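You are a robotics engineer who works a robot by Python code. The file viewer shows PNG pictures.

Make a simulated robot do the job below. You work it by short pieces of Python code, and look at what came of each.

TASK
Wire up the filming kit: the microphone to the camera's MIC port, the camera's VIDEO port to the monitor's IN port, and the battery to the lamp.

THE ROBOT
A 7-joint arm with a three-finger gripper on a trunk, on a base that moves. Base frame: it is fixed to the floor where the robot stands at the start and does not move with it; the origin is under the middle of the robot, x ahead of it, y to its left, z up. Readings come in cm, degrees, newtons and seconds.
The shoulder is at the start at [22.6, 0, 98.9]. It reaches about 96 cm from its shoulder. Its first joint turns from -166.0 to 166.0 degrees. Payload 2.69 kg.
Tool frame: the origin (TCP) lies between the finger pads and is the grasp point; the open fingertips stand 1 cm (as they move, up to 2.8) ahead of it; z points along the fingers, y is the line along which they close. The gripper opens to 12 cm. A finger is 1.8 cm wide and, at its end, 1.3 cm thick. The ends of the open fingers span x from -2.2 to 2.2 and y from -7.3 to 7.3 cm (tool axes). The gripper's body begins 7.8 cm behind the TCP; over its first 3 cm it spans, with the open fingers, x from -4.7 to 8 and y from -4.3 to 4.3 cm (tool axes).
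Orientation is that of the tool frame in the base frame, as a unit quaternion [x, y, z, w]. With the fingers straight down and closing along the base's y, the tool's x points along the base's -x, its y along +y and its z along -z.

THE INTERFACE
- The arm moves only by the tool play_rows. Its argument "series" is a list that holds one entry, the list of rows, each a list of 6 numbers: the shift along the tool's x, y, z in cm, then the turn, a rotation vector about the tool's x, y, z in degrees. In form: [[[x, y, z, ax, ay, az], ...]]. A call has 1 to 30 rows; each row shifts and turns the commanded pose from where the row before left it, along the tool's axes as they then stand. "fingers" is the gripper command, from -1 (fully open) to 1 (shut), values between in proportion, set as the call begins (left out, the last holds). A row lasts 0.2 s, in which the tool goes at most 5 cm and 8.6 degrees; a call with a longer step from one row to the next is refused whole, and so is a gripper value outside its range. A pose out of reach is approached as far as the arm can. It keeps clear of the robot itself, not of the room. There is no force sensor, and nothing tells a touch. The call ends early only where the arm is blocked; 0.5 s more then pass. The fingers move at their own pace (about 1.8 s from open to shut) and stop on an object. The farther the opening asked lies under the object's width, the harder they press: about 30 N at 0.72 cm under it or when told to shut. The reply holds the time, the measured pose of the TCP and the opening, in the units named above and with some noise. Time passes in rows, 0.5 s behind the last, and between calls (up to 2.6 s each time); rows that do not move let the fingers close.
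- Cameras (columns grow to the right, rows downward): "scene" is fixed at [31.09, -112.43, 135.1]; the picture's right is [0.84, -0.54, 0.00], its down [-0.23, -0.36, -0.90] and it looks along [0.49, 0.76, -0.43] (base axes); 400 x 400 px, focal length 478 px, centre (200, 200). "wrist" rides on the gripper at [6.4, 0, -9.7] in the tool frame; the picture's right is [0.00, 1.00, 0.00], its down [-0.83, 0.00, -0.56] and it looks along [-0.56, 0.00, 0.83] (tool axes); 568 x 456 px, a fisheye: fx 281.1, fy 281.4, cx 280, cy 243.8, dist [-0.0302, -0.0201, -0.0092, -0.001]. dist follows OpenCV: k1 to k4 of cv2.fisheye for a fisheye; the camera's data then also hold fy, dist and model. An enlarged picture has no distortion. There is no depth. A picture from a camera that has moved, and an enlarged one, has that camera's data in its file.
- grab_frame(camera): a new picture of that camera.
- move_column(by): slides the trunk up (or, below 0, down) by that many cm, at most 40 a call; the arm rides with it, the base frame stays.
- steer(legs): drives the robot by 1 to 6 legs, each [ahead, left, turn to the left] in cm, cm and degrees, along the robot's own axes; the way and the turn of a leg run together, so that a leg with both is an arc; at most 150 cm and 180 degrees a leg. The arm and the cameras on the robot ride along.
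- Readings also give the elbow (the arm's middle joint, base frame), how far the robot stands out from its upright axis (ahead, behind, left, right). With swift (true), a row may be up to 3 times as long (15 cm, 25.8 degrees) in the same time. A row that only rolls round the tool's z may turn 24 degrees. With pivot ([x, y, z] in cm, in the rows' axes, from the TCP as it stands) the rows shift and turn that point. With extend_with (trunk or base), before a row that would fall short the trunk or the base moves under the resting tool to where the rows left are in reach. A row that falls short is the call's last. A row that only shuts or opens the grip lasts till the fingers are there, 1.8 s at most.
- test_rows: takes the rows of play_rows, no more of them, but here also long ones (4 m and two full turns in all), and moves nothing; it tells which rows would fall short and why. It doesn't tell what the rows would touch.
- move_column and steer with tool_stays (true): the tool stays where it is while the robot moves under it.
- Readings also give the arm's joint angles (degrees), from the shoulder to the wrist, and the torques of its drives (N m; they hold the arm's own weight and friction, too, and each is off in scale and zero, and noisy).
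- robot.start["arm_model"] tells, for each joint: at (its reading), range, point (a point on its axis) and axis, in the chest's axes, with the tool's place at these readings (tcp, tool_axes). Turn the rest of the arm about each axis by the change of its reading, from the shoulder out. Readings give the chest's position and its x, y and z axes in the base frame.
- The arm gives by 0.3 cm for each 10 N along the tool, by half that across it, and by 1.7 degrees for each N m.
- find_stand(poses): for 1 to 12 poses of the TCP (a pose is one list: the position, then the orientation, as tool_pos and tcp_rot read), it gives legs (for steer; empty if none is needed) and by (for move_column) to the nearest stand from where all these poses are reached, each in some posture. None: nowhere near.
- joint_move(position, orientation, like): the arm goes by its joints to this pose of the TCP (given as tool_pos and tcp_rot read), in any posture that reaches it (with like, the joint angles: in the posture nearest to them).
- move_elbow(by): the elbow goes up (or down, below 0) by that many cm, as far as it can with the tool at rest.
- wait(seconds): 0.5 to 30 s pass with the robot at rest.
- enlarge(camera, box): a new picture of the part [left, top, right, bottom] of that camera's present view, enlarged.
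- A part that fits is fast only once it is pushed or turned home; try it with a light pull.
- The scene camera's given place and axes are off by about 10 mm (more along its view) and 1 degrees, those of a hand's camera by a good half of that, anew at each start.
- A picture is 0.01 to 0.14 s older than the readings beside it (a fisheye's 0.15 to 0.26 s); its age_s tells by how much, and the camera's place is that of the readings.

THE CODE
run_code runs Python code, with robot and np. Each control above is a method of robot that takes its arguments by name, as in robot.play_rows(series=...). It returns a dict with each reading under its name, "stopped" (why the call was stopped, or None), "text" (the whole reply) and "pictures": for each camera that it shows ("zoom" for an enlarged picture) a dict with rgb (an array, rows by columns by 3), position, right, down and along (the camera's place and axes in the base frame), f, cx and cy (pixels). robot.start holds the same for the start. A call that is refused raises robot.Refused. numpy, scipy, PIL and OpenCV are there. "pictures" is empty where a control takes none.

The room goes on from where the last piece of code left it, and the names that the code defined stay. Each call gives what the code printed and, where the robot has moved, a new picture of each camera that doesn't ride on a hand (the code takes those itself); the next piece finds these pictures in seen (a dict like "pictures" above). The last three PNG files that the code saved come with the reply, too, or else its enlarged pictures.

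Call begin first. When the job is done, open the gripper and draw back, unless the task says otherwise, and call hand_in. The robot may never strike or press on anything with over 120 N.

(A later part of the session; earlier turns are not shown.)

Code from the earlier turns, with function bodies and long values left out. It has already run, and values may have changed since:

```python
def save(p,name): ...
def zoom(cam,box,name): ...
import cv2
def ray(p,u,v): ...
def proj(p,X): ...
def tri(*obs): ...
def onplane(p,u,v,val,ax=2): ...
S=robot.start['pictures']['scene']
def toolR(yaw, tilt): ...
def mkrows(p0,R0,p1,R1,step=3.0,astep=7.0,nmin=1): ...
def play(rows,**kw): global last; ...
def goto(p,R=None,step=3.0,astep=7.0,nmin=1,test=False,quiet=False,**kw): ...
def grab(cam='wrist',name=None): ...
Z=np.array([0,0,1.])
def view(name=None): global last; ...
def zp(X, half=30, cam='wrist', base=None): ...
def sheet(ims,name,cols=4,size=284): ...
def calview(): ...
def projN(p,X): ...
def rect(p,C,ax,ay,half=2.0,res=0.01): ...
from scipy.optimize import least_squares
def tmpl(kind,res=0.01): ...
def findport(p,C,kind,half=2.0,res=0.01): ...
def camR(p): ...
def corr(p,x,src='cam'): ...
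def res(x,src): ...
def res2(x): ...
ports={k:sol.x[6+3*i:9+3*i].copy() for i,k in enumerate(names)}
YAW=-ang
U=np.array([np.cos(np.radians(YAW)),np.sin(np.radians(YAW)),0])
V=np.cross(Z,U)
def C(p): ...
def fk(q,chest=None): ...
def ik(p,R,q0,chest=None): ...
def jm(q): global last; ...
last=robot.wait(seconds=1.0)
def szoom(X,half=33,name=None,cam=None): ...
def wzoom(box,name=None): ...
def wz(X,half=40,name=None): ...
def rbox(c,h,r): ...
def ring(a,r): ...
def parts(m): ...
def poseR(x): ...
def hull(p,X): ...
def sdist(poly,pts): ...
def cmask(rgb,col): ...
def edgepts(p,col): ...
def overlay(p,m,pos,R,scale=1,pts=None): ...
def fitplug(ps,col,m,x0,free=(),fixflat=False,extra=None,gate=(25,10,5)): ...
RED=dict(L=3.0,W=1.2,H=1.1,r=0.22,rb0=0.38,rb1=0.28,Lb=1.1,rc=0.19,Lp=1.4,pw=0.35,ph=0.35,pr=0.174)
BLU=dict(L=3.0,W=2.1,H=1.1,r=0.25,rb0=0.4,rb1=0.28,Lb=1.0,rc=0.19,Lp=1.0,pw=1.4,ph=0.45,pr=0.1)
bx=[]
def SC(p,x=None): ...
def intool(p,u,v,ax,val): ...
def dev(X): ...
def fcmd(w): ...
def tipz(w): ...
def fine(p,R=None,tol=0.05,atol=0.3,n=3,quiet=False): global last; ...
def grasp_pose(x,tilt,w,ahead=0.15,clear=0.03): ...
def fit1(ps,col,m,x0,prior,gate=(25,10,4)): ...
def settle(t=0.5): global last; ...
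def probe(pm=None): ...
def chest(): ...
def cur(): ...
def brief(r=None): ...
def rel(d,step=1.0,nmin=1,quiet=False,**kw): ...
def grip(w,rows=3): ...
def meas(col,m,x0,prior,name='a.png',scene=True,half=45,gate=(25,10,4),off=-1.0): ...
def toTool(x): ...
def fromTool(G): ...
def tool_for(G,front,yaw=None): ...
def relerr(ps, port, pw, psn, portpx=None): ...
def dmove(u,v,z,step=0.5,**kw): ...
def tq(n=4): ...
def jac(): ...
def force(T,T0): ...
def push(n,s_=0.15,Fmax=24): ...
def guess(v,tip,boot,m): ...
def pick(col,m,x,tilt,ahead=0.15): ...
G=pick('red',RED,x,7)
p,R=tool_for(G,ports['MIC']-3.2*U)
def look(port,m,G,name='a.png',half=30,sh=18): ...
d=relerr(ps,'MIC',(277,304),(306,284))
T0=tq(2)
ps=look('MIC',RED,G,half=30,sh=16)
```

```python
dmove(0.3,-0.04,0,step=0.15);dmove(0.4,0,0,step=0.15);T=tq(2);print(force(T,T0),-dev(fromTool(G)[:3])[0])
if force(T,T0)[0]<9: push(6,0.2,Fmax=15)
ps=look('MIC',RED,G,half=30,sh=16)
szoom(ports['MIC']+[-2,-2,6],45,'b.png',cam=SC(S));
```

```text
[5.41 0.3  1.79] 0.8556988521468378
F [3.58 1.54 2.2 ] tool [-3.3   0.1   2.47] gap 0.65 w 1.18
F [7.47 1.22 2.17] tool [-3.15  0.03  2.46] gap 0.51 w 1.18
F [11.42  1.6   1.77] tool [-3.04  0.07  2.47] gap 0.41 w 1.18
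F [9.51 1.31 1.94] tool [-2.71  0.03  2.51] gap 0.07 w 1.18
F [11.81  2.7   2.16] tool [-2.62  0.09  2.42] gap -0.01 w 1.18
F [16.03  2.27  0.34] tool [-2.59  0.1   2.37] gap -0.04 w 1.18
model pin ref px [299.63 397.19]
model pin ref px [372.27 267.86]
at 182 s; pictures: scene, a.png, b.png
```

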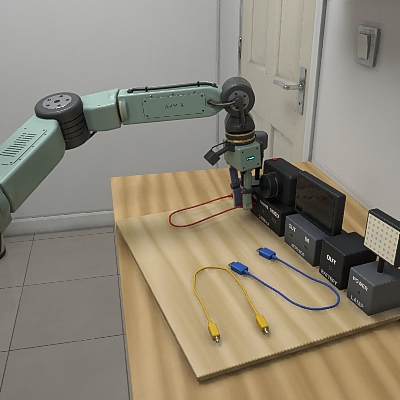

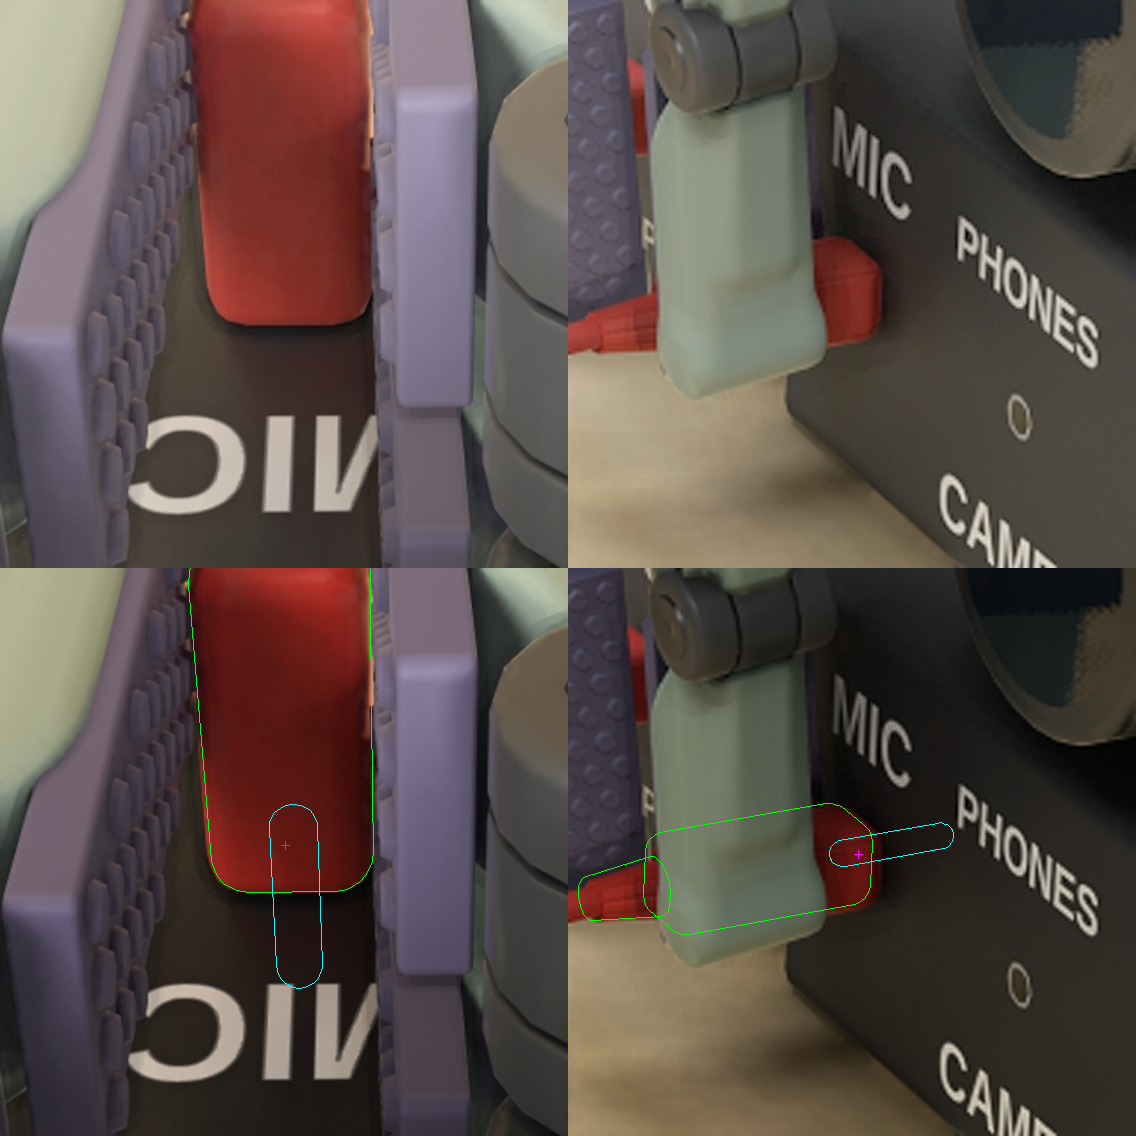

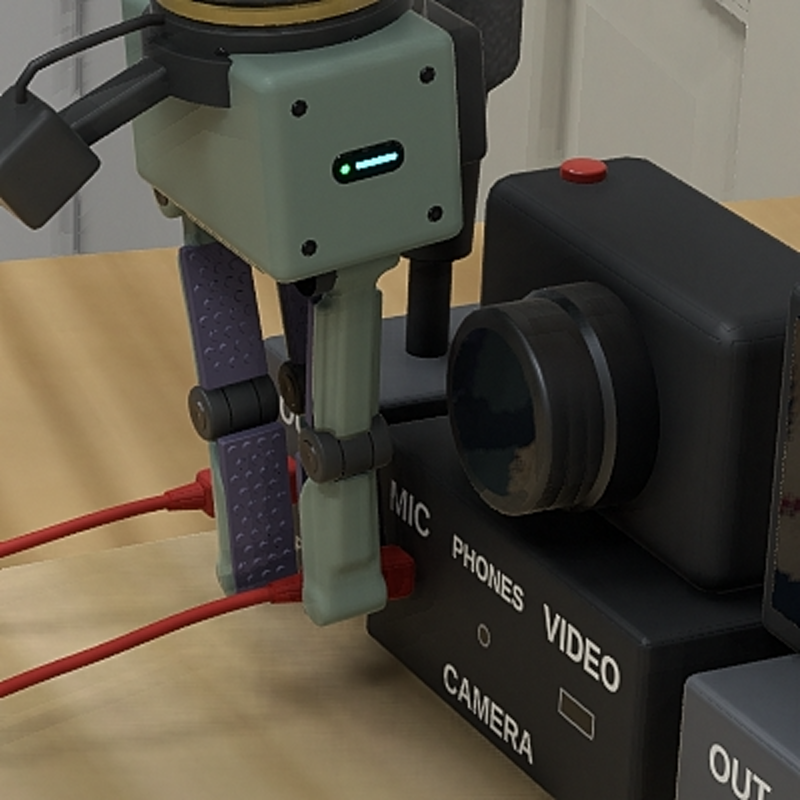

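```python
def pulltest(lim=-3.5):
    dmove(-0.3,0,0,step=0.12);n=0.3
    for i in range(6):
        dmove(-0.1,0,0,step=0.12);n+=0.1;F=force(tq(2),T0);print('F',F,'gap %.2f'%-dev(fromTool(G)[:3])[0])
        if F[0]<lim: break
    dmove(n-0.15,0,0,step=0.12);print('reseat',force(tq(2),T0),'gap %.2f'%-dev(fromTool(G)[:3])[0]);dmove(-0.25,0,0,step=0.12);print(force(tq(1),T0))
def release(col,m,port,w):
    grip(w,4);dmove(-0.5,0,0.3);dmove(-1.2,0,4,step=0.8);settle();brief()
    x,_=meas(col,m,np.r_[ports[port],YAW,0,0],[1,1,1,5,3,3],'a.png',half=50);print('plug vs port',dev(x[:3])-dev(ports[port]))
pulltest();release('red',RED,'MIC',2.4)
goto(ports['PH']-10*U+9*Z,toolR(YAW,10),fingers=-1);view('w.png')
LC=ports['MIC']-0.7*U-5.2*V+6.8*Z
lw=C(wz(LC,60));ls=SC(szoom(LC,22,cam=SC(S)))
sheet([(255*(lw['rgb']/255.)**0.6).astype(np.uint8),(255*(cv2.resize(ls['rgb'],(568,568),interpolation=cv2.INTER_CUBIC)/255.)**0.6).astype(np.uint8)],'b.png',cols=2,size=568)
```

```text
F [2.83 0.24 2.58] gap 0.01
F [0.5  0.16 3.04] gap -0.01
F [-2.91  0.98  2.52] gap -0.01
F [-7.18  0.    2.59] gap -0.01
reseat [12.27  2.39  2.07] gap -0.03
[3.74 1.48 2.23]
t 195.1 pos [ 91.21 -33.79  93.12] (read [91.28, -33.8, 93.13] ) yaw -10.6 tilt 7.3 roll 0.1 w 2.44 q [-61.1, 108.8, 84.6, 81.0, -105.0, -91.3, -22.4] stop None
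plug [ 95.39 -34.68  86.34 -10.9    0.17   3.89] rms 1.16 in tool [-3.38 -0.12  7.27]
plug vs port [ 0.16  0.09 -0.02]
t 196.4 pos [ 84.56 -37.13  95.55] (read [84.6, -37.1, 95.57] ) yaw -10.7 tilt 9.6 roll 0.1 w 11.98 q [-68.1, 108.9, 76.1, 97.7, -105.4, -92.6, -33.8] stop None
at 197 s; pictures: scene, a.png, w.png, b.png
```

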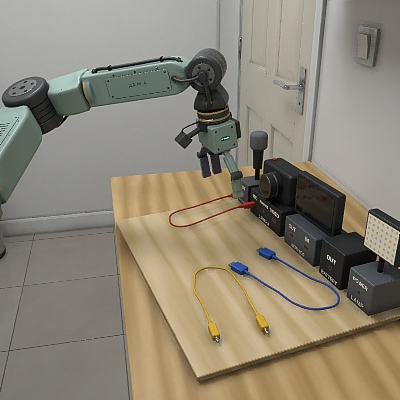

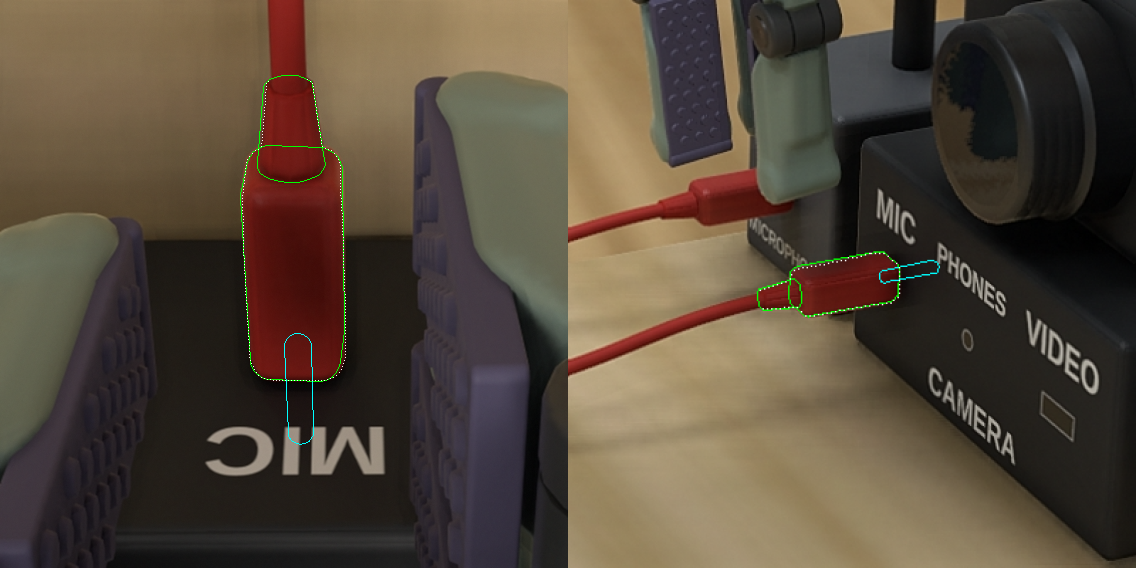

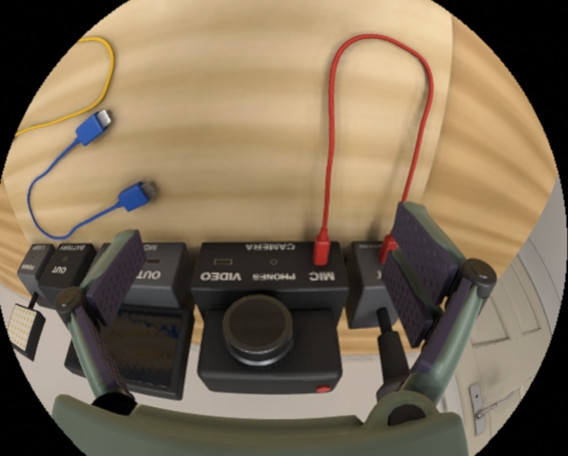

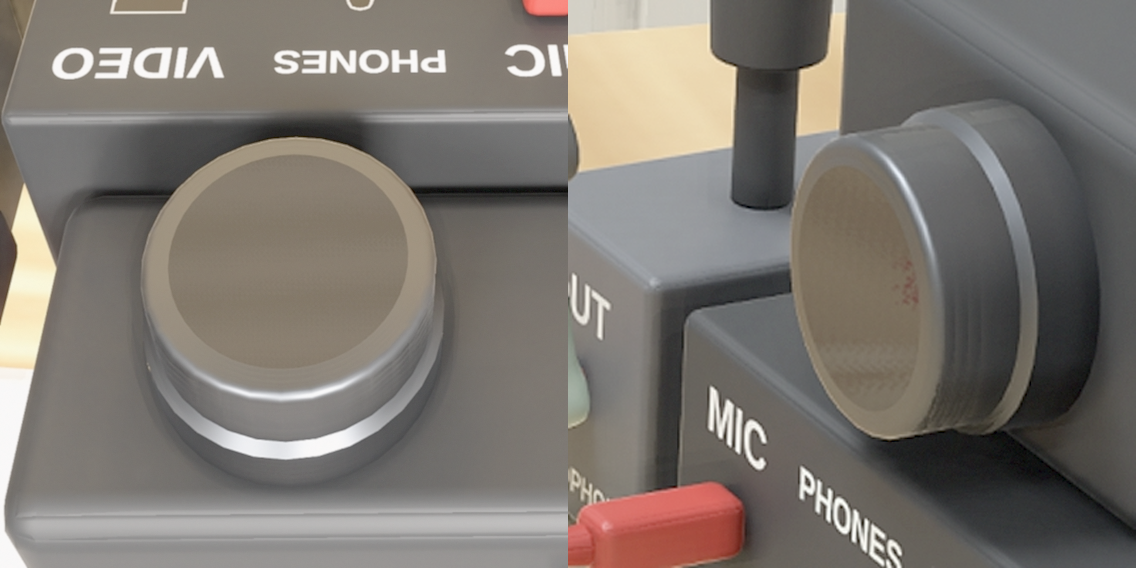

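```python
X,e=tri((lw,288,258),(ls,295*400/568,287*400/568));print(dev(X),e,'radius',148/lw['f']*((X-lw['position'])@lw['along']))
q=np.array(last['joint angles'])
for xx in bx:
  for t in(7,11):
    gp,gR=grasp_pose(xx,t,2.8);print(gp,t,*ik(gp,gR,np.array([-34,103,93,96,-96,-108,-160.]),chest()))
gp,gR=grasp_pose(bx[0],11,2.8);goto(gp+[0,0,5],gR,test=True)
```

```text
[-0.56 -5.37  6.8 ] [0. 0.] radius 2.6061023236857754
[ 78.34 -52.93  86.42] 7 [ -45.62  101.07   82.44  103.09 -101.15 -101.59 -168.66] 0.0005593078320719548 [ 63.29 -23.29 106.05]
[ 78.36 -53.09  86.54] 11 [ -43.1   103.16   84.66  101.32 -101.88 -103.33 -169.  ] 0.0005966341571469956 [ 63.79 -24.82 107.2 ]
[ 86.26 -51.64  86.42] 7 [ -40.67  101.17   85.55   86.26  -98.05 -101.49 -156.09] 0.00027661730062394295 [ 64.67 -26.04 105.92]
[ 86.28 -51.81  86.54] 11 [ -38.14  102.41   87.42   84.44  -97.71 -103.81 -156.29] 0.00032701024422088026 [ 65.15 -27.55 106.57]
every row is in reach
at 197 s; pictures: scene
```

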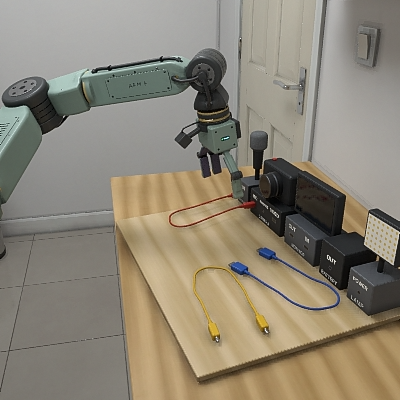

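```python
gp,gR=grasp_pose(bx[1],7,2.8)
goto([81,-50,96],toolR(45,5),fingers=fcmd(3.2));goto(gp+[-2,0,7],gR);goto(gp+[0,0,1.8],gR,step=1.5);settle()
x,_=meas('blue',BLU,bx[1],[1,1,0.02,5,0.02,0.02],'a.png',half=50);view('w.png')
```

```text
t 199.1 pos [ 81.04 -49.98  95.91] (read [81.04, -49.98, 95.91] ) yaw 45.2 tilt 5.2 roll 0.2 w 3.23 q [-51.0, 113.1, 79.1, 97.1, -109.4, -98.8, -105.7] stop None
t 201.0 pos [ 84.18 -51.53  93.29] (read [84.18, -51.53, 93.29] ) yaw 98.3 tilt 6.8 roll 0.2 w 3.23 q [-42.6, 115.4, 89.7, 86.7, -112.4, -97.8, -153.8] stop None
t 202.3 pos [ 86.29 -51.78  88.23] (read [86.31, -51.77, 88.24] ) yaw 98.9 tilt 7.3 roll -0.0 w 3.23 q [-40.0, 111.5, 94.3, 84.9, -108.5, -94.4, -153.7] stop None
plug [ 85.9  -48.83  83.99  98.95  -0.93   0.  ] rms 2.84 in tool [-2.37 -0.01  4.58]
at 203 s; pictures: scene, a.png, w.png
```

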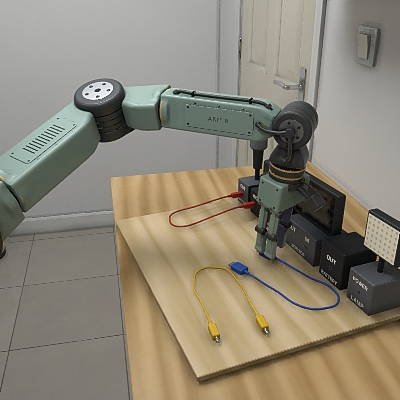

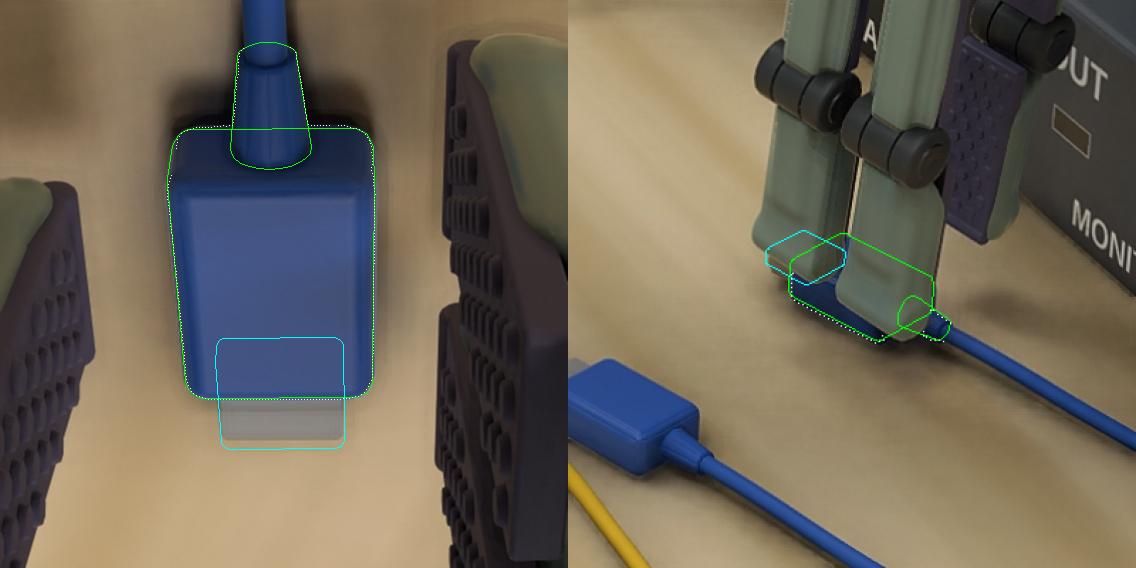

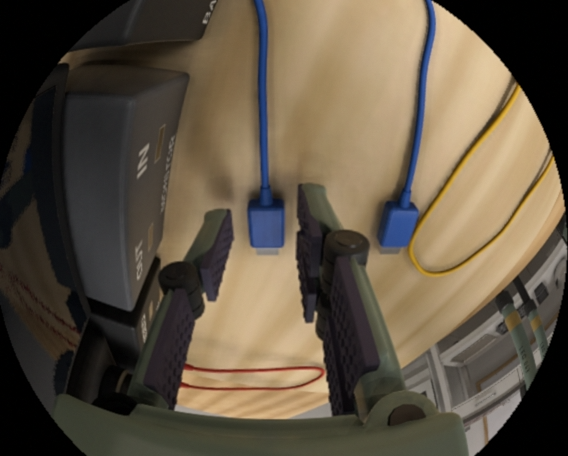

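```python
BLU.update(L=2.97,W=2.07,H=1.08,Lp=0.9)
x,_=meas('blue',BLU,x*[1,1,0,1,0,0]+[0,0,83.98,0,0,0],[1,1,0.003,5,0.003,0.003],None,half=50,scene=False)
G=pick('blue',BLU,x,7,ahead=0.17)
rel([0,0,3],step=0.7);settle()
def show(m,G,name):
    x=fromTool(G);a=C(wz(x[:3]+poseR(x).apply([-1,0,0]),45));b=SC(szoom(x[:3],20,cam=SC(S)))
    sheet([overlay(a,m,x[:3],poseR(x)),overlay(b,m,x[:3],poseR(x),scale=568/400)],name,cols=2,size=568)
show(BLU,G,'b.png')
```

```text
plug [ 85.89 -48.72  83.85  98.91  -0.     0.  ] rms 2.82 in tool [-2.46 -0.02  4.73]
t 206.2 pos [ 86.2  -51.32  86.43] (read [86.19, -51.37, 86.45] ) yaw 98.9 tilt 6.7 roll -0.2 w 2.33 q [-41.3, 109.9, 94.7, 86.7, -107.1, -92.6, -154.1] stop None
[1.97, 15.57, -6.95, -0.85, 0.25, 0.1, 0.23]
t 208.5 pos [ 86.17 -51.32  86.46] (read [86.12, -51.27, 86.46] ) yaw 98.8 tilt 6.5 roll -0.2 w 2.09 q [-41.4, 109.9, 94.6, 86.8, -107.1, -92.5, -154.1] stop None
[1.76, 16.2, -7.32, -1.6, 0.37, 0.03, 0.25]
plug [ 85.83 -48.87  83.99  99.08  -0.     0.  ] rms 1.58 in tool [-2.17 -0.03  2.74]
t 209.9 pos [ 86.23 -51.3   89.46] (read [86.24, -51.42, 89.38] ) yaw 98.9 tilt 6.5 roll -0.1 w 2.09 q [-41.2, 112.4, 93.3, 84.9, -109.5, -94.6, -152.9] stop None
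at 210 s; pictures: scene, a.png, b.png
```

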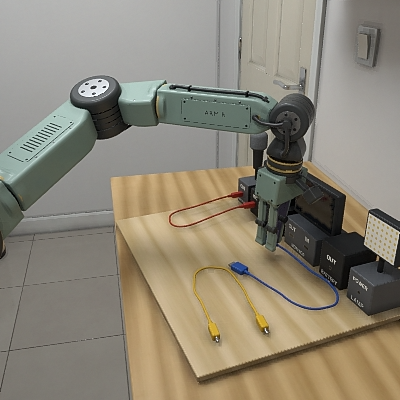

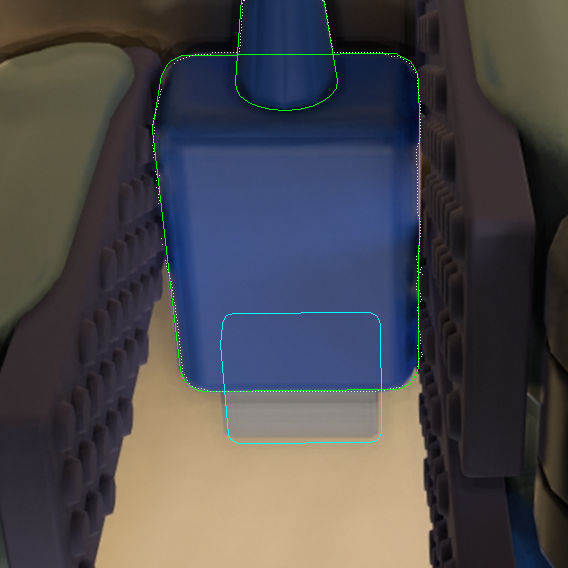

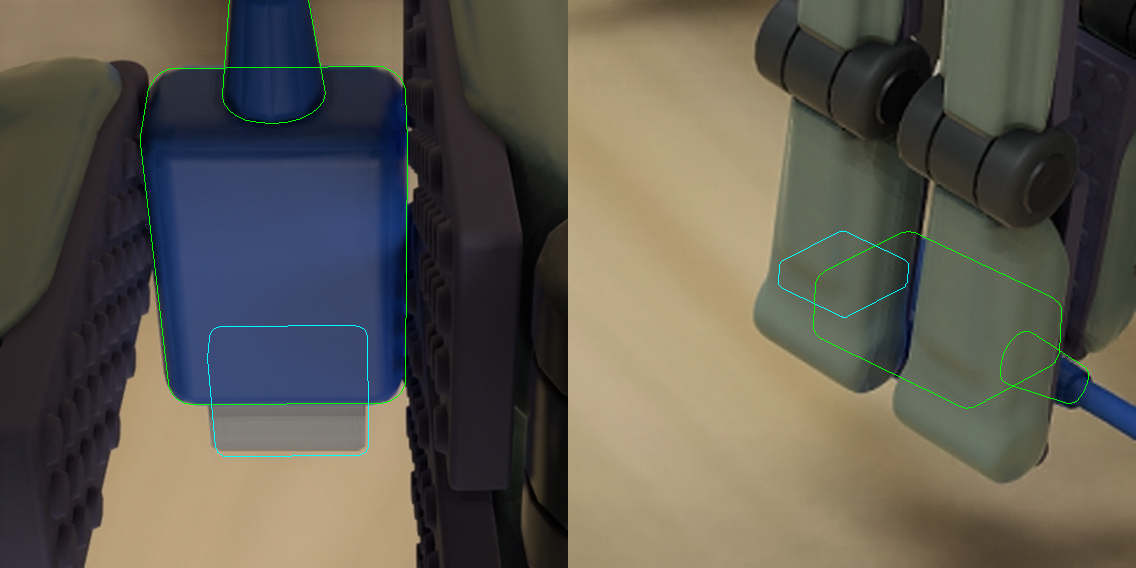

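```python
def fitplug(ps,col,m,x0,free=(),fixflat=False,extra=None,gate=(25,10,5)):
    m=dict(m);E=[edgepts(p,col) for p in ps];x=np.r_[x0,[m[k] for k in free]].astype(float)
    def sil(x,p,pts):
        mm=dict(m);mm.update(zip(free,x[6:]));P=parts(mm);R=poseR(x)
        return np.array([sdist(hull(p,x[:3]+R.apply(P[k])),pts) for k in('body','boot','cable')])
    rob=lambda r:np.sign(r)*np.sqrt(2*(np.sqrt(1+r*r)-1))
    for g in gate:
        sel=[]
        for p,e in zip(ps,E):
            s=sil(x,p,e);n=p['rgb'].shape[0];sel.append(e[(abs(s.min(0))<g)&(s.argmin(0)<2)&(e.min(1)>2)&(e.max(1)<n-3)])
        def f(x):
            o=[rob(sil(x,p,e).min(0)+0.5) for p,e in zip(ps,sel) if len(e)]
            o.append(x[4:6]*(30 if fixflat else 0.5))
            if extra: o.append(extra(x))
            return np.concatenate(o)
        s=least_squares(f,x,x_scale=np.r_[[.1]*3,[2]*3,[.1]*len(free)],max_nfev=30);x=s.x
    m.update(zip(free,x[6:]));return x[:6],m,np.sqrt((s.fun**2).mean()),sel
def margin(G,w):
    a=G[1].apply([1,0,0]);return G[0]@a-np.array([-2.2,0,tipz(w)])@a
print('margin',margin(G,2.09))
rel([0,0,86.42-cur()[0][2]],step=0.5);grip(2.6,4);settle();brief()
x=fromTool(G);x[2]=83.98;x[4:]=0
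x,_=meas('blue',BLU,x,[1,1,0.001,5,0.003,0.003],None,half=50,scene=False)
gp,gR=grasp_pose(x,7,2.1,0.22);d=gp-cur()[0];print(d);goto(gp,gR);settle()
x,_=meas('blue',BLU,x,[1,1,0.001,5,0.003,0.003],'a.png',half=50,scene=False);print('margin',margin(toTool(x),2.09))
```

```text
margin -0.01827461026094257
t 212.1 pos [ 86.29 -51.31  86.46] (read [86.18, -51.35, 86.48] ) yaw 98.8 tilt 6.5 roll -0.2 w 2.09 q [-41.3, 109.9, 94.7, 86.5, -107.1, -92.5, -153.9] stop None
t 213.8 pos [ 86.31 -51.36  86.53] (read [86.2, -51.34, 86.49] ) yaw 98.9 tilt 6.3 roll -0.2 w 2.63 q [-41.3, 109.9, 94.6, 86.4, -107.2, -92.5, -153.9] stop None
plug [ 85.96 -48.88  83.98  99.03  -0.     0.  ] rms 1.06 in tool [-2.21 -0.03  2.81]
[ 0.08 -0.21 -0.19]
t 214.4 pos [ 86.35 -51.41  86.48] (read [86.39, -51.34, 86.42] ) yaw 99.0 tilt 7.5 roll 0.3 w 2.63 q [-40.3, 109.9, 95.1, 85.4, -107.2, -93.6, -153.8] stop None
plug [ 86.03 -48.85  83.98  99.06  -0.     0.  ] rms 1.04 in tool [-2.21 -0.03  2.83]
margin 0.033358853996285465
at 215 s; pictures: scene, a.png
```

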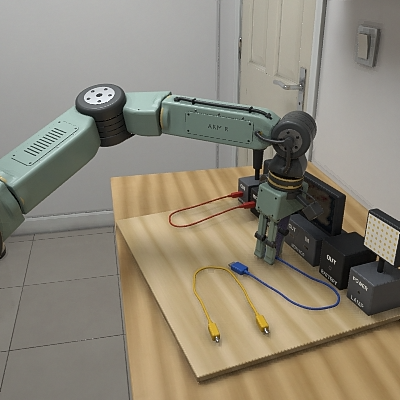

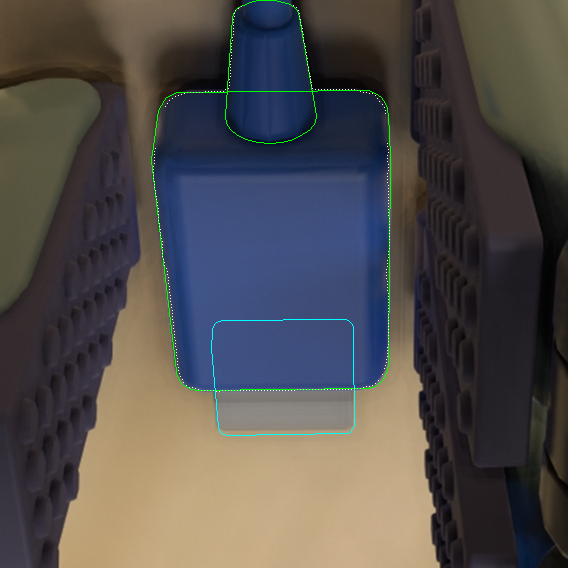

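```python
print(tq(2))
rel([0,0,0.5]);settle();print(tq(2))
x,_=meas('blue',BLU,x,[1,1,0.001,5,0.003,0.003],None,half=50,scene=False);print('margin',margin(toTool(x),2.09))
gp,gR=grasp_pose(x,7,2.3,0.22);d=gp-cur()[0];print(d);rel([d[0],d[1],0]);grip(2.3,4);rel([0,0,86.45-cur()[0][2]]);settle();print(tq(2))
x,_=meas('blue',BLU,x,[1,1,0.001,5,0.003,0.003],'a.png',half=50,scene=False);print('margin',margin(toTool(x),2.09))
```

```text
[ 3.92 14.95 -6.95 -0.45 -0.4   0.62  0.24]
t 216.7 pos [ 86.3  -51.63  86.66] (read [86.37, -51.67, 86.66] ) yaw 98.9 tilt 7.3 roll 0.3 w 2.63 q [-40.1, 110.7, 95.7, 85.4, -108.1, -93.0, -153.7] stop None
[ 2.23 17.39 -8.53 -1.69  0.1  -0.22  0.3 ]
plug [ 85.99 -48.9   83.98  98.95  -0.     0.  ] rms 1.18 in tool [-2.37 -0.09  3.02]
margin 0.21243239142444814
[ 0.08  0.02 -0.3 ]
t 218.7 pos [ 86.41 -51.49  86.68] (read [86.44, -51.52, 86.6] ) yaw 99.0 tilt 7.4 roll 0.2 w 2.63 q [-40.2, 110.7, 95.7, 85.3, -108.0, -93.0, -153.6] stop None
t 220.1 pos [ 86.46 -51.51  86.57] (read [86.46, -51.58, 86.63] ) yaw 99.1 tilt 7.4 roll 0.2 w 2.31 q [-40.1, 110.6, 95.8, 85.2, -107.9, -93.0, -153.6] stop None
[ 2.23 17.62 -8.66 -1.42  0.01 -0.25  0.31]
plug [ 85.97 -48.84  83.98  99.34  -0.     0.  ] rms 1.08 in tool [-2.35  0.05  2.92]
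margin 0.1865277835818513
at 222 s; pictures: scene, a.png
```

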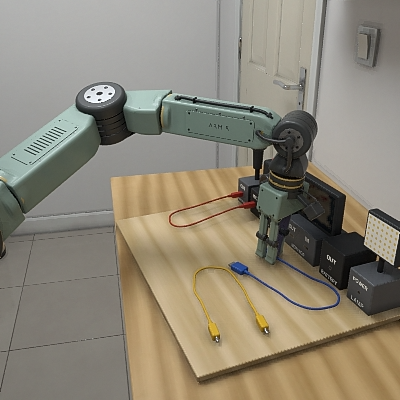

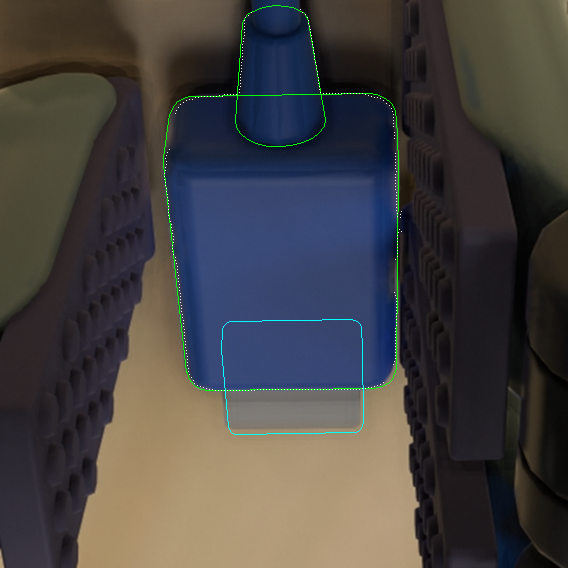

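```python
rel([0,0,-0.1]);grip(0,6);settle();brief()
x[2]=84.02
x,_=meas('blue',BLU,x,[1,1,0.001,5,0.003,0.003],None,half=50,scene=False);G=toTool(x);print('margin',margin(G,2.09))
rel([-0.5,0,3.2],step=0.7);settle();show(BLU,G,'b.png')
p,R=tool_for(G,ports['mIN']-7*U+3.5*V+0.8*Z,yaw=45)
goto(p,R,step=1.0,astep=4)
p,R=tool_for(G,ports['mIN']-4.0*U+0.5*Z)
goto(p,R,step=1.0,astep=4)
p,R=tool_for(G,ports['mIN']-2.7*U);goto(p,R,step=0.6);fine(p,R,tol=0.12);settle();view('w.png')
ps=look('mIN',BLU,G,half=45,sh=22)
```

```text
t 222.0 pos [ 86.45 -51.56  86.46] (read [86.52, -51.6, 86.41] ) yaw 99.0 tilt 7.4 roll 0.2 w 2.31 q [-40.1, 110.5, 95.8, 85.3, -107.8, -92.9, -153.6] stop None
t 224.3 pos [ 86.41 -51.53  86.4 ] (read [86.5, -51.61, 86.4] ) yaw 99.0 tilt 7.4 roll 0.4 w 2.12 q [-40.1, 110.4, 95.8, 85.3, -107.8, -93.0, -153.6] stop None
plug [ 86.   -48.95  84.02  99.56  -0.     0.  ] rms 1.37 in tool [-2.28 -0.01  2.7 ]
margin 0.08965464478313745
t 225.7 pos [ 86.16 -51.52  89.56] (read [86.12, -51.53, 89.53] ) yaw 99.0 tilt 7.3 roll 0.2 w 2.12 q [-40.4, 112.3, 93.3, 84.3, -109.3, -95.7, -153.1] stop None
t 229.5 pos [ 82.89 -53.03  89.4 ] (read [82.89, -53.04, 89.41] ) yaw 44.5 tilt 7.7 roll 0.2 w 2.12 q [-45.5, 110.4, 87.0, 97.8, -103.3, -92.6, -108.4] stop None
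t 232.7 pos [ 84.75 -54.31  89.28] (read [84.76, -54.27, 89.32] ) yaw -11.9 tilt 7.2 roll 0.4 w 2.12 q [-45.6, 104.3, 82.2, 96.2, -99.1, -91.9, -51.3] stop None
t 233.7 pos [ 85.95 -54.86  88.76] (read [85.93, -54.93, 88.71] ) yaw -11.2 tilt 7.5 roll 0.3 w 2.12 q [-44.2, 104.4, 83.6, 93.8, -98.8, -90.7, -50.8] stop None
t 233.7 pos [ 85.95 -54.86  88.76] (read [85.93, -54.93, 88.71] ) yaw -11.2 tilt 7.5 roll 0.3 w 2.12 q [-44.2, 104.4, 83.6, 93.8, -98.8, -90.7, -50.8] stop None
model pin ref px [284.8  234.42]
model pin ref px [253.25 292.44]
at 235 s; pictures: scene, b.png, w.png, a.png
```

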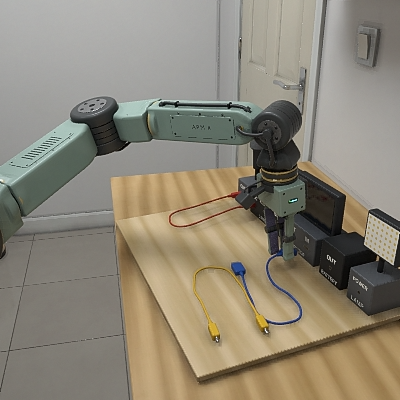

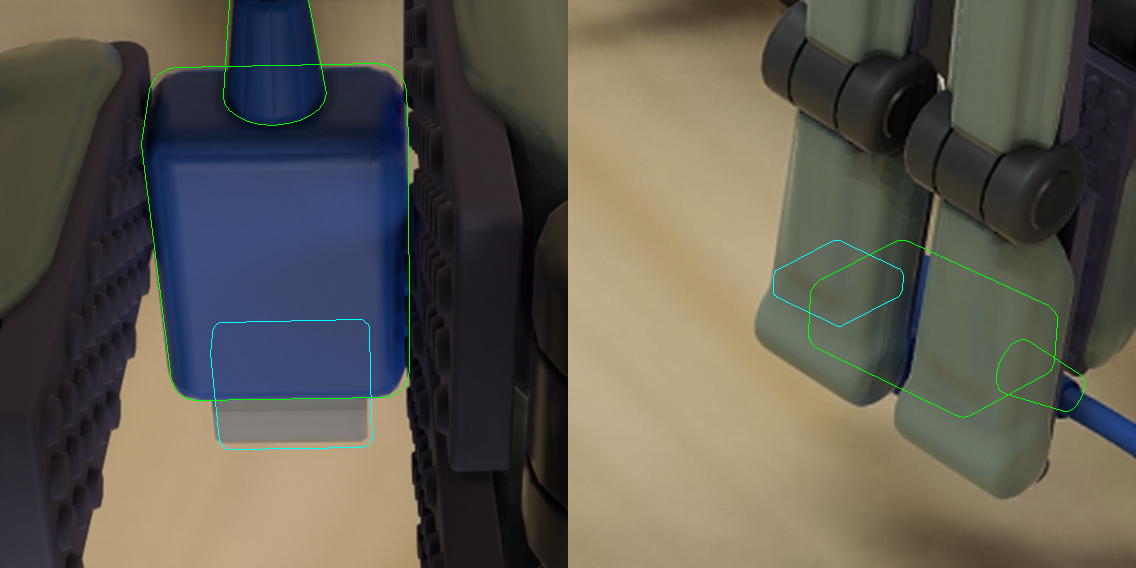

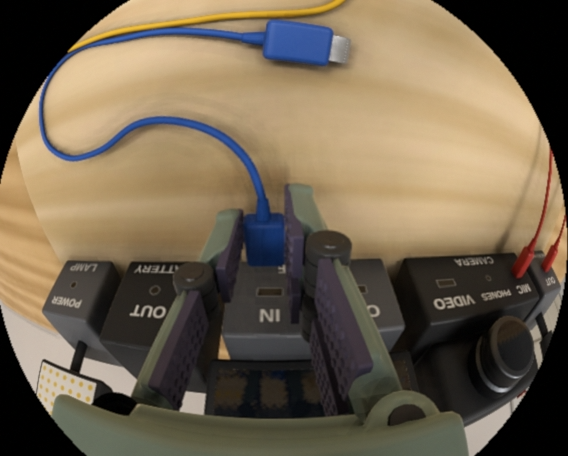

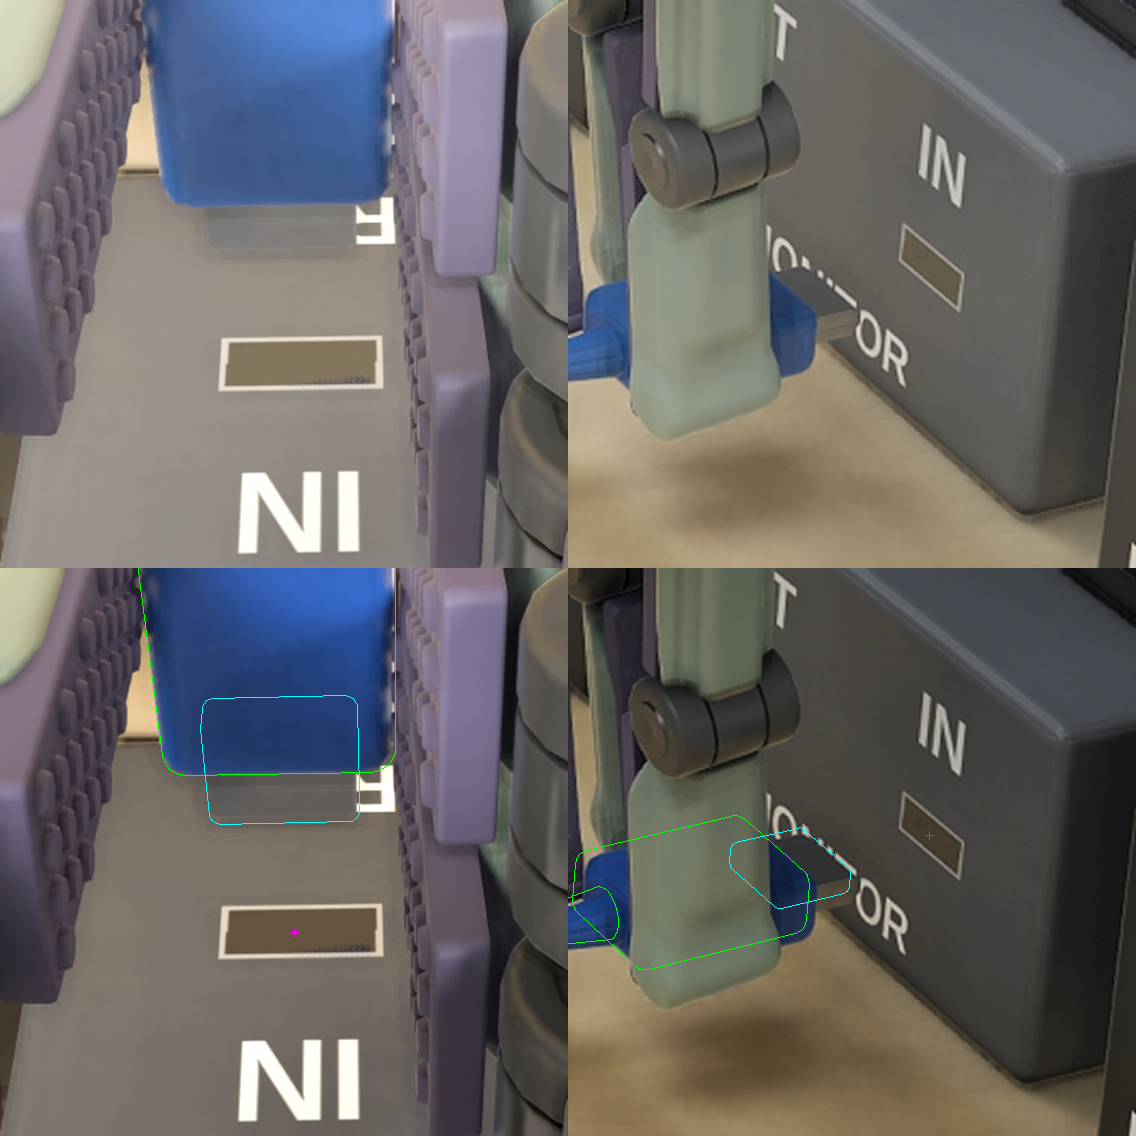

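```python
d=relerr(ps,'mIN',(208,249),(290,311));d=d-[0,0.66,-0.17];print(d)
dmove(d[0]-0.35,d[1],d[2],step=0.4);settle();brief()
ps=look('mIN',BLU,G,half=30,sh=14)
```

```text
port px [300.74 362.81] [362.7  266.83] scores 0.83 0.90
port - pin (u,v,z) [ 1.83  0.81 -0.1 ] miss 0.012 0.01 port vs map [ 0.07  0.07 -0.07] pin in tool [-3.25 -0.73  2.78]
[1.83 0.15 0.07]
t 236.5 pos [ 87.35 -55.17  88.83] (read [87.39, -55.17, 88.91] ) yaw -11.3 tilt 7.5 roll 0.3 w 2.12 q [-42.5, 104.0, 83.9, 90.4, -98.2, -91.1, -48.9] stop None
model pin ref px [281.23 298.41]
model pin ref px [308.96 282.88]
at 236 s; pictures: scene, a.png
```

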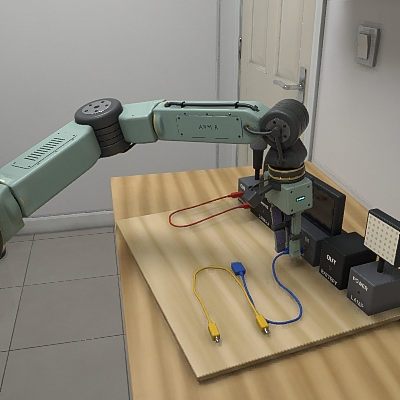

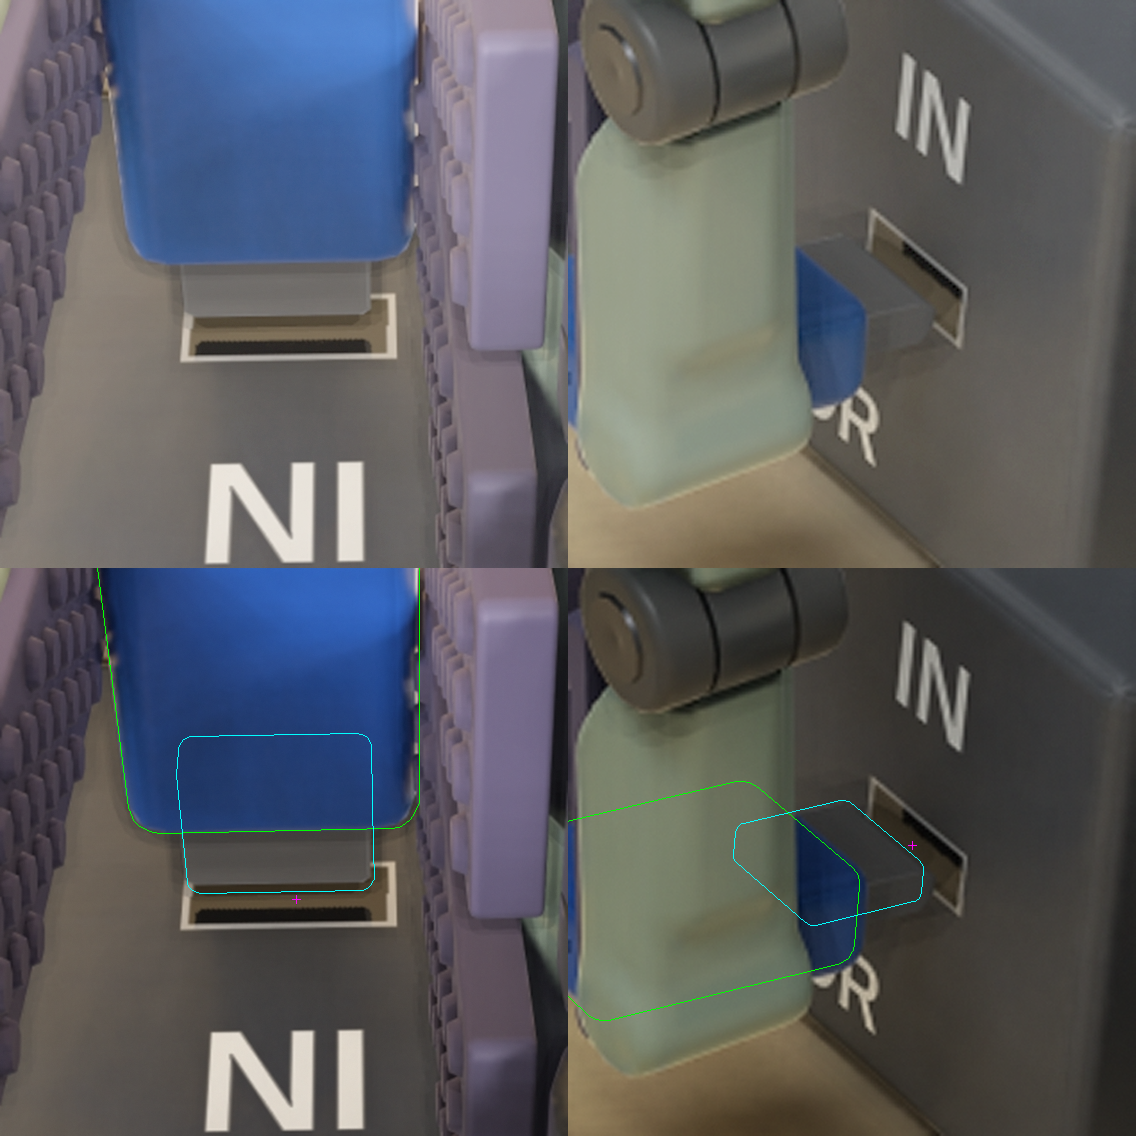

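```python
d=relerr(ps,'mIN',(191,317),(366,309),portpx=((289,328),(349,279)));d=d-[0,0.64,-0.17];print(d)
dmove(d[0]-0.1,d[1],d[2],step=0.15);T0=tq(2);brief()
ps=look('mIN',BLU,G,half=30,sh=14)
```

```text
port - pin (u,v,z) [ 0.3   0.73 -0.14] miss 0.016 0.02 port vs map [ 0.   -0.06 -0.01] pin in tool [-3.26 -0.69  2.78]
[0.3  0.09 0.03]
t 238.1 pos [ 87.6  -55.08  88.9 ] (read [87.59, -55.16, 88.86] ) yaw -11.2 tilt 7.6 roll 0.4 w 2.12 q [-42.4, 104.0, 83.9, 89.9, -98.1, -91.2, -48.6] stop None
model pin ref px [289.33 314.01]
model pin ref px [300.74 265.01]
at 238 s; pictures: scene, a.png
```

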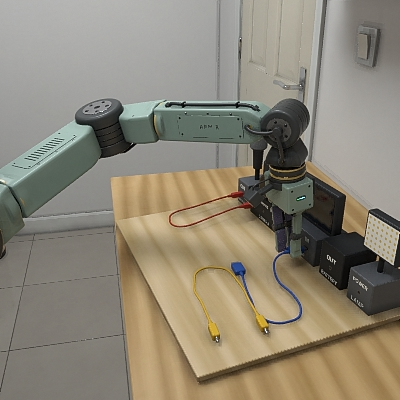

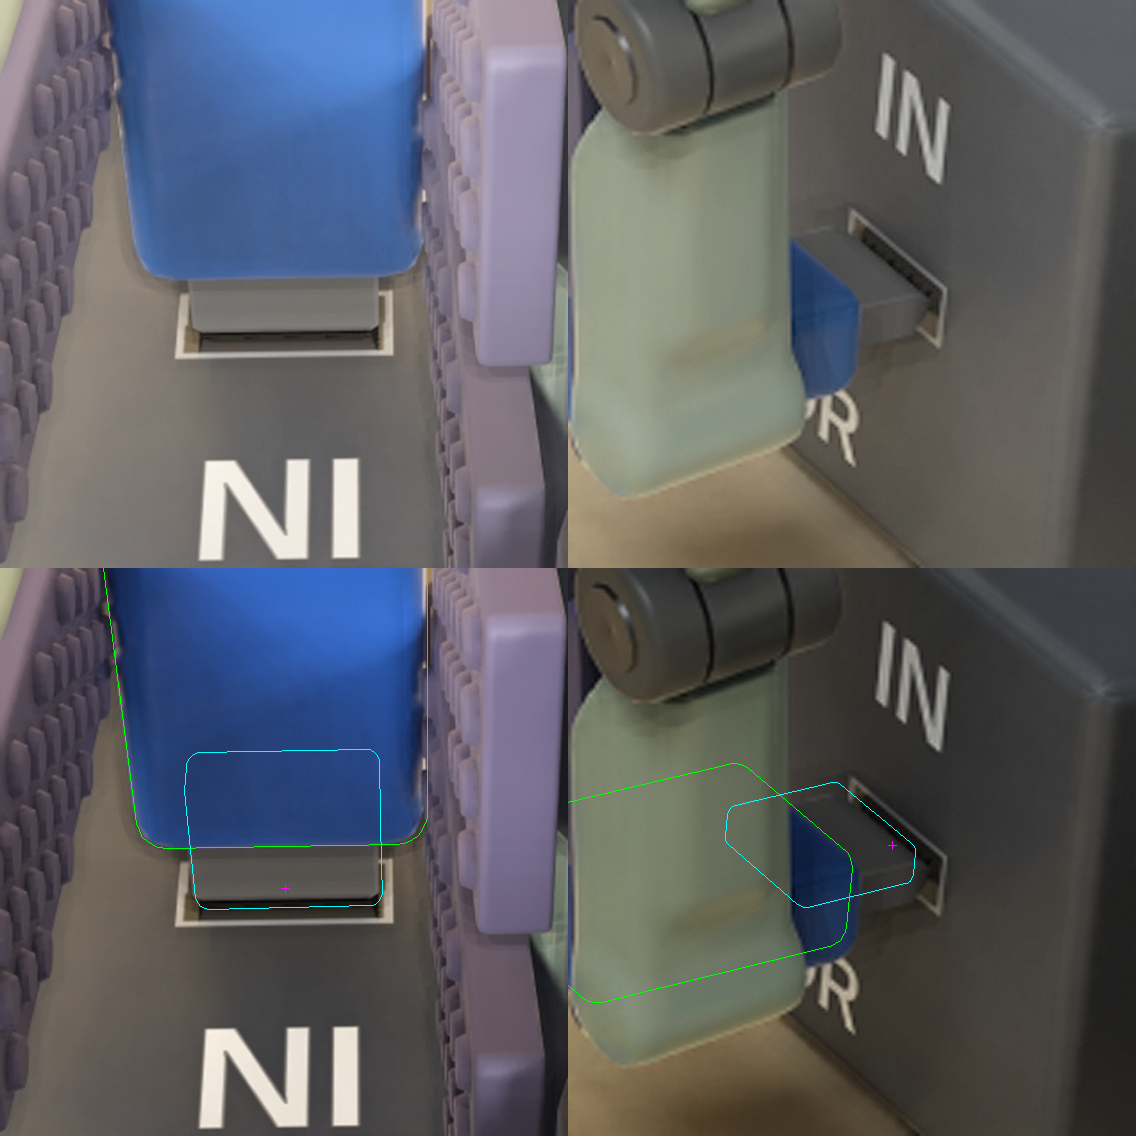

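```python
push(3,0.2,Fmax=12)
ps=look('mIN',BLU,G,half=30,sh=14)
```

```text
F [2.61 0.06 2.13] tool [ -3.43 -21.43   2.51] gap 0.82 w 2.12
F [6.43 0.28 0.63] tool [ -3.27 -21.41   2.51] gap 0.67 w 2.12
F [ 8.4  -0.73  0.55] tool [ -3.16 -21.41   2.49] gap 0.56 w 2.12
model pin ref px [289.33 329.51]
model pin ref px [321.41 261.94]
at 243 s; pictures: scene, a.png
```

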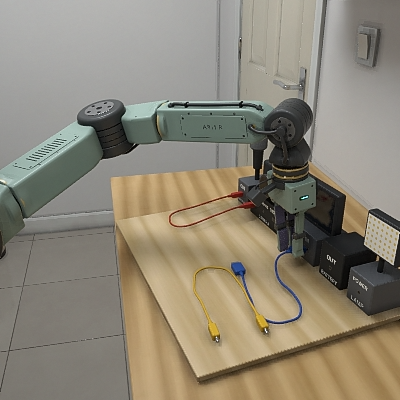

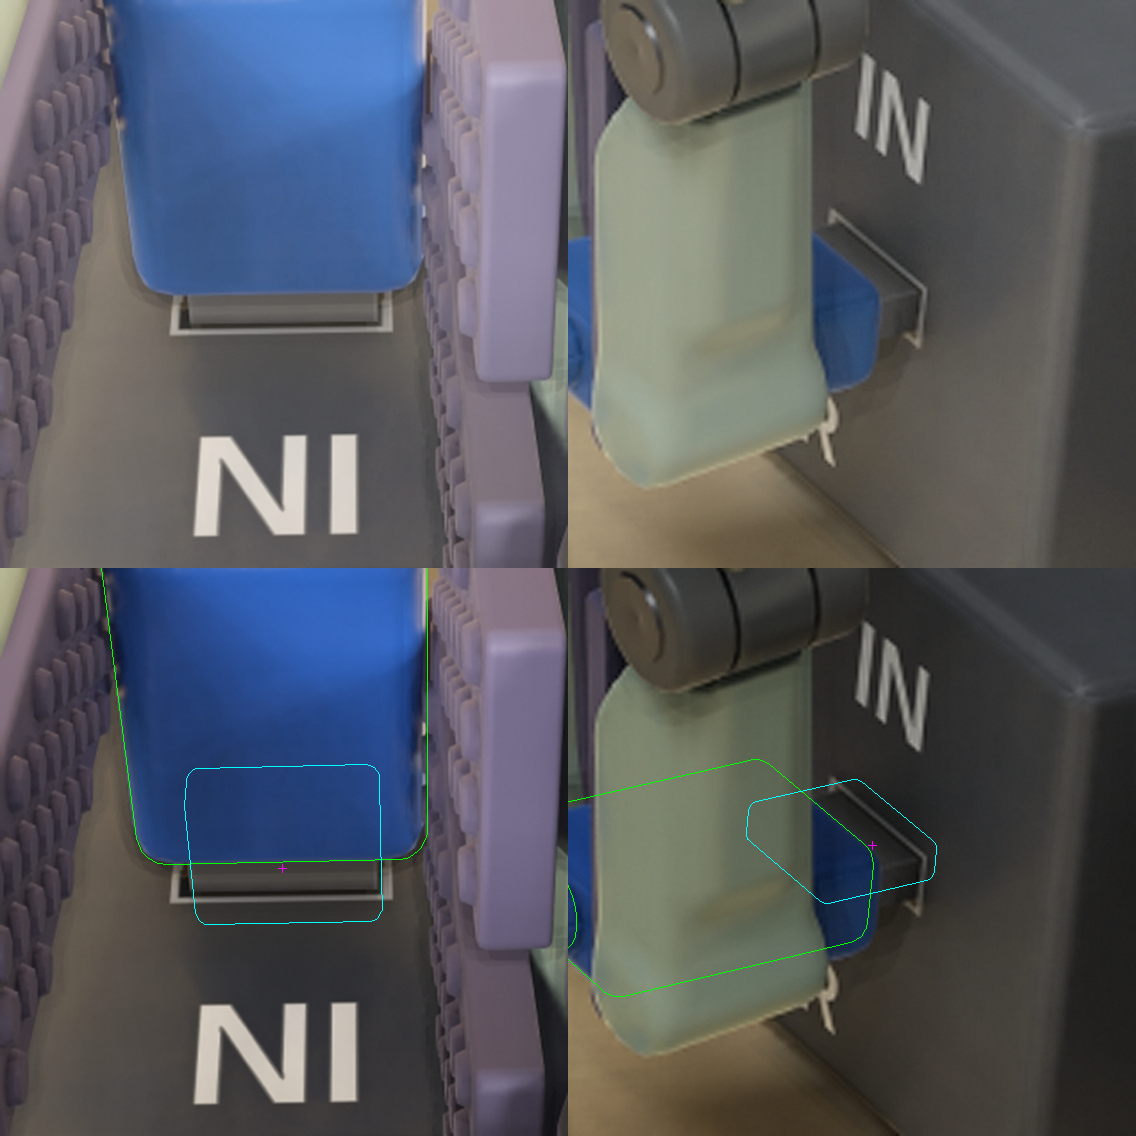

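```python
push(6,0.17,Fmax=19)
ps=look('mIN',BLU,G,half=30,sh=14)
```

```text
F [10.57 -0.06  0.75] tool [ -3.1  -21.4    2.46] gap 0.51 w 2.12
F [12.45 -0.88  0.66] tool [ -3.02 -21.44   2.45] gap 0.43 w 2.12
F [ 7.94 -0.81  1.55] tool [ -2.76 -21.49   2.46] gap 0.16 w 2.12
F [9.28 0.25 0.83] tool [ -2.63 -21.39   2.51] gap 0.03 w 2.12
F [14.92 -0.42  0.49] tool [ -2.57 -21.4    2.48] gap -0.02 w 2.12
F [21.86 -0.59  0.79] tool [ -2.53 -21.38   2.47] gap -0.04 w 2.12
model pin ref px [296.83 360.61]
model pin ref px [351.04 274.62]
at 253 s; pictures: scene, a.png
```

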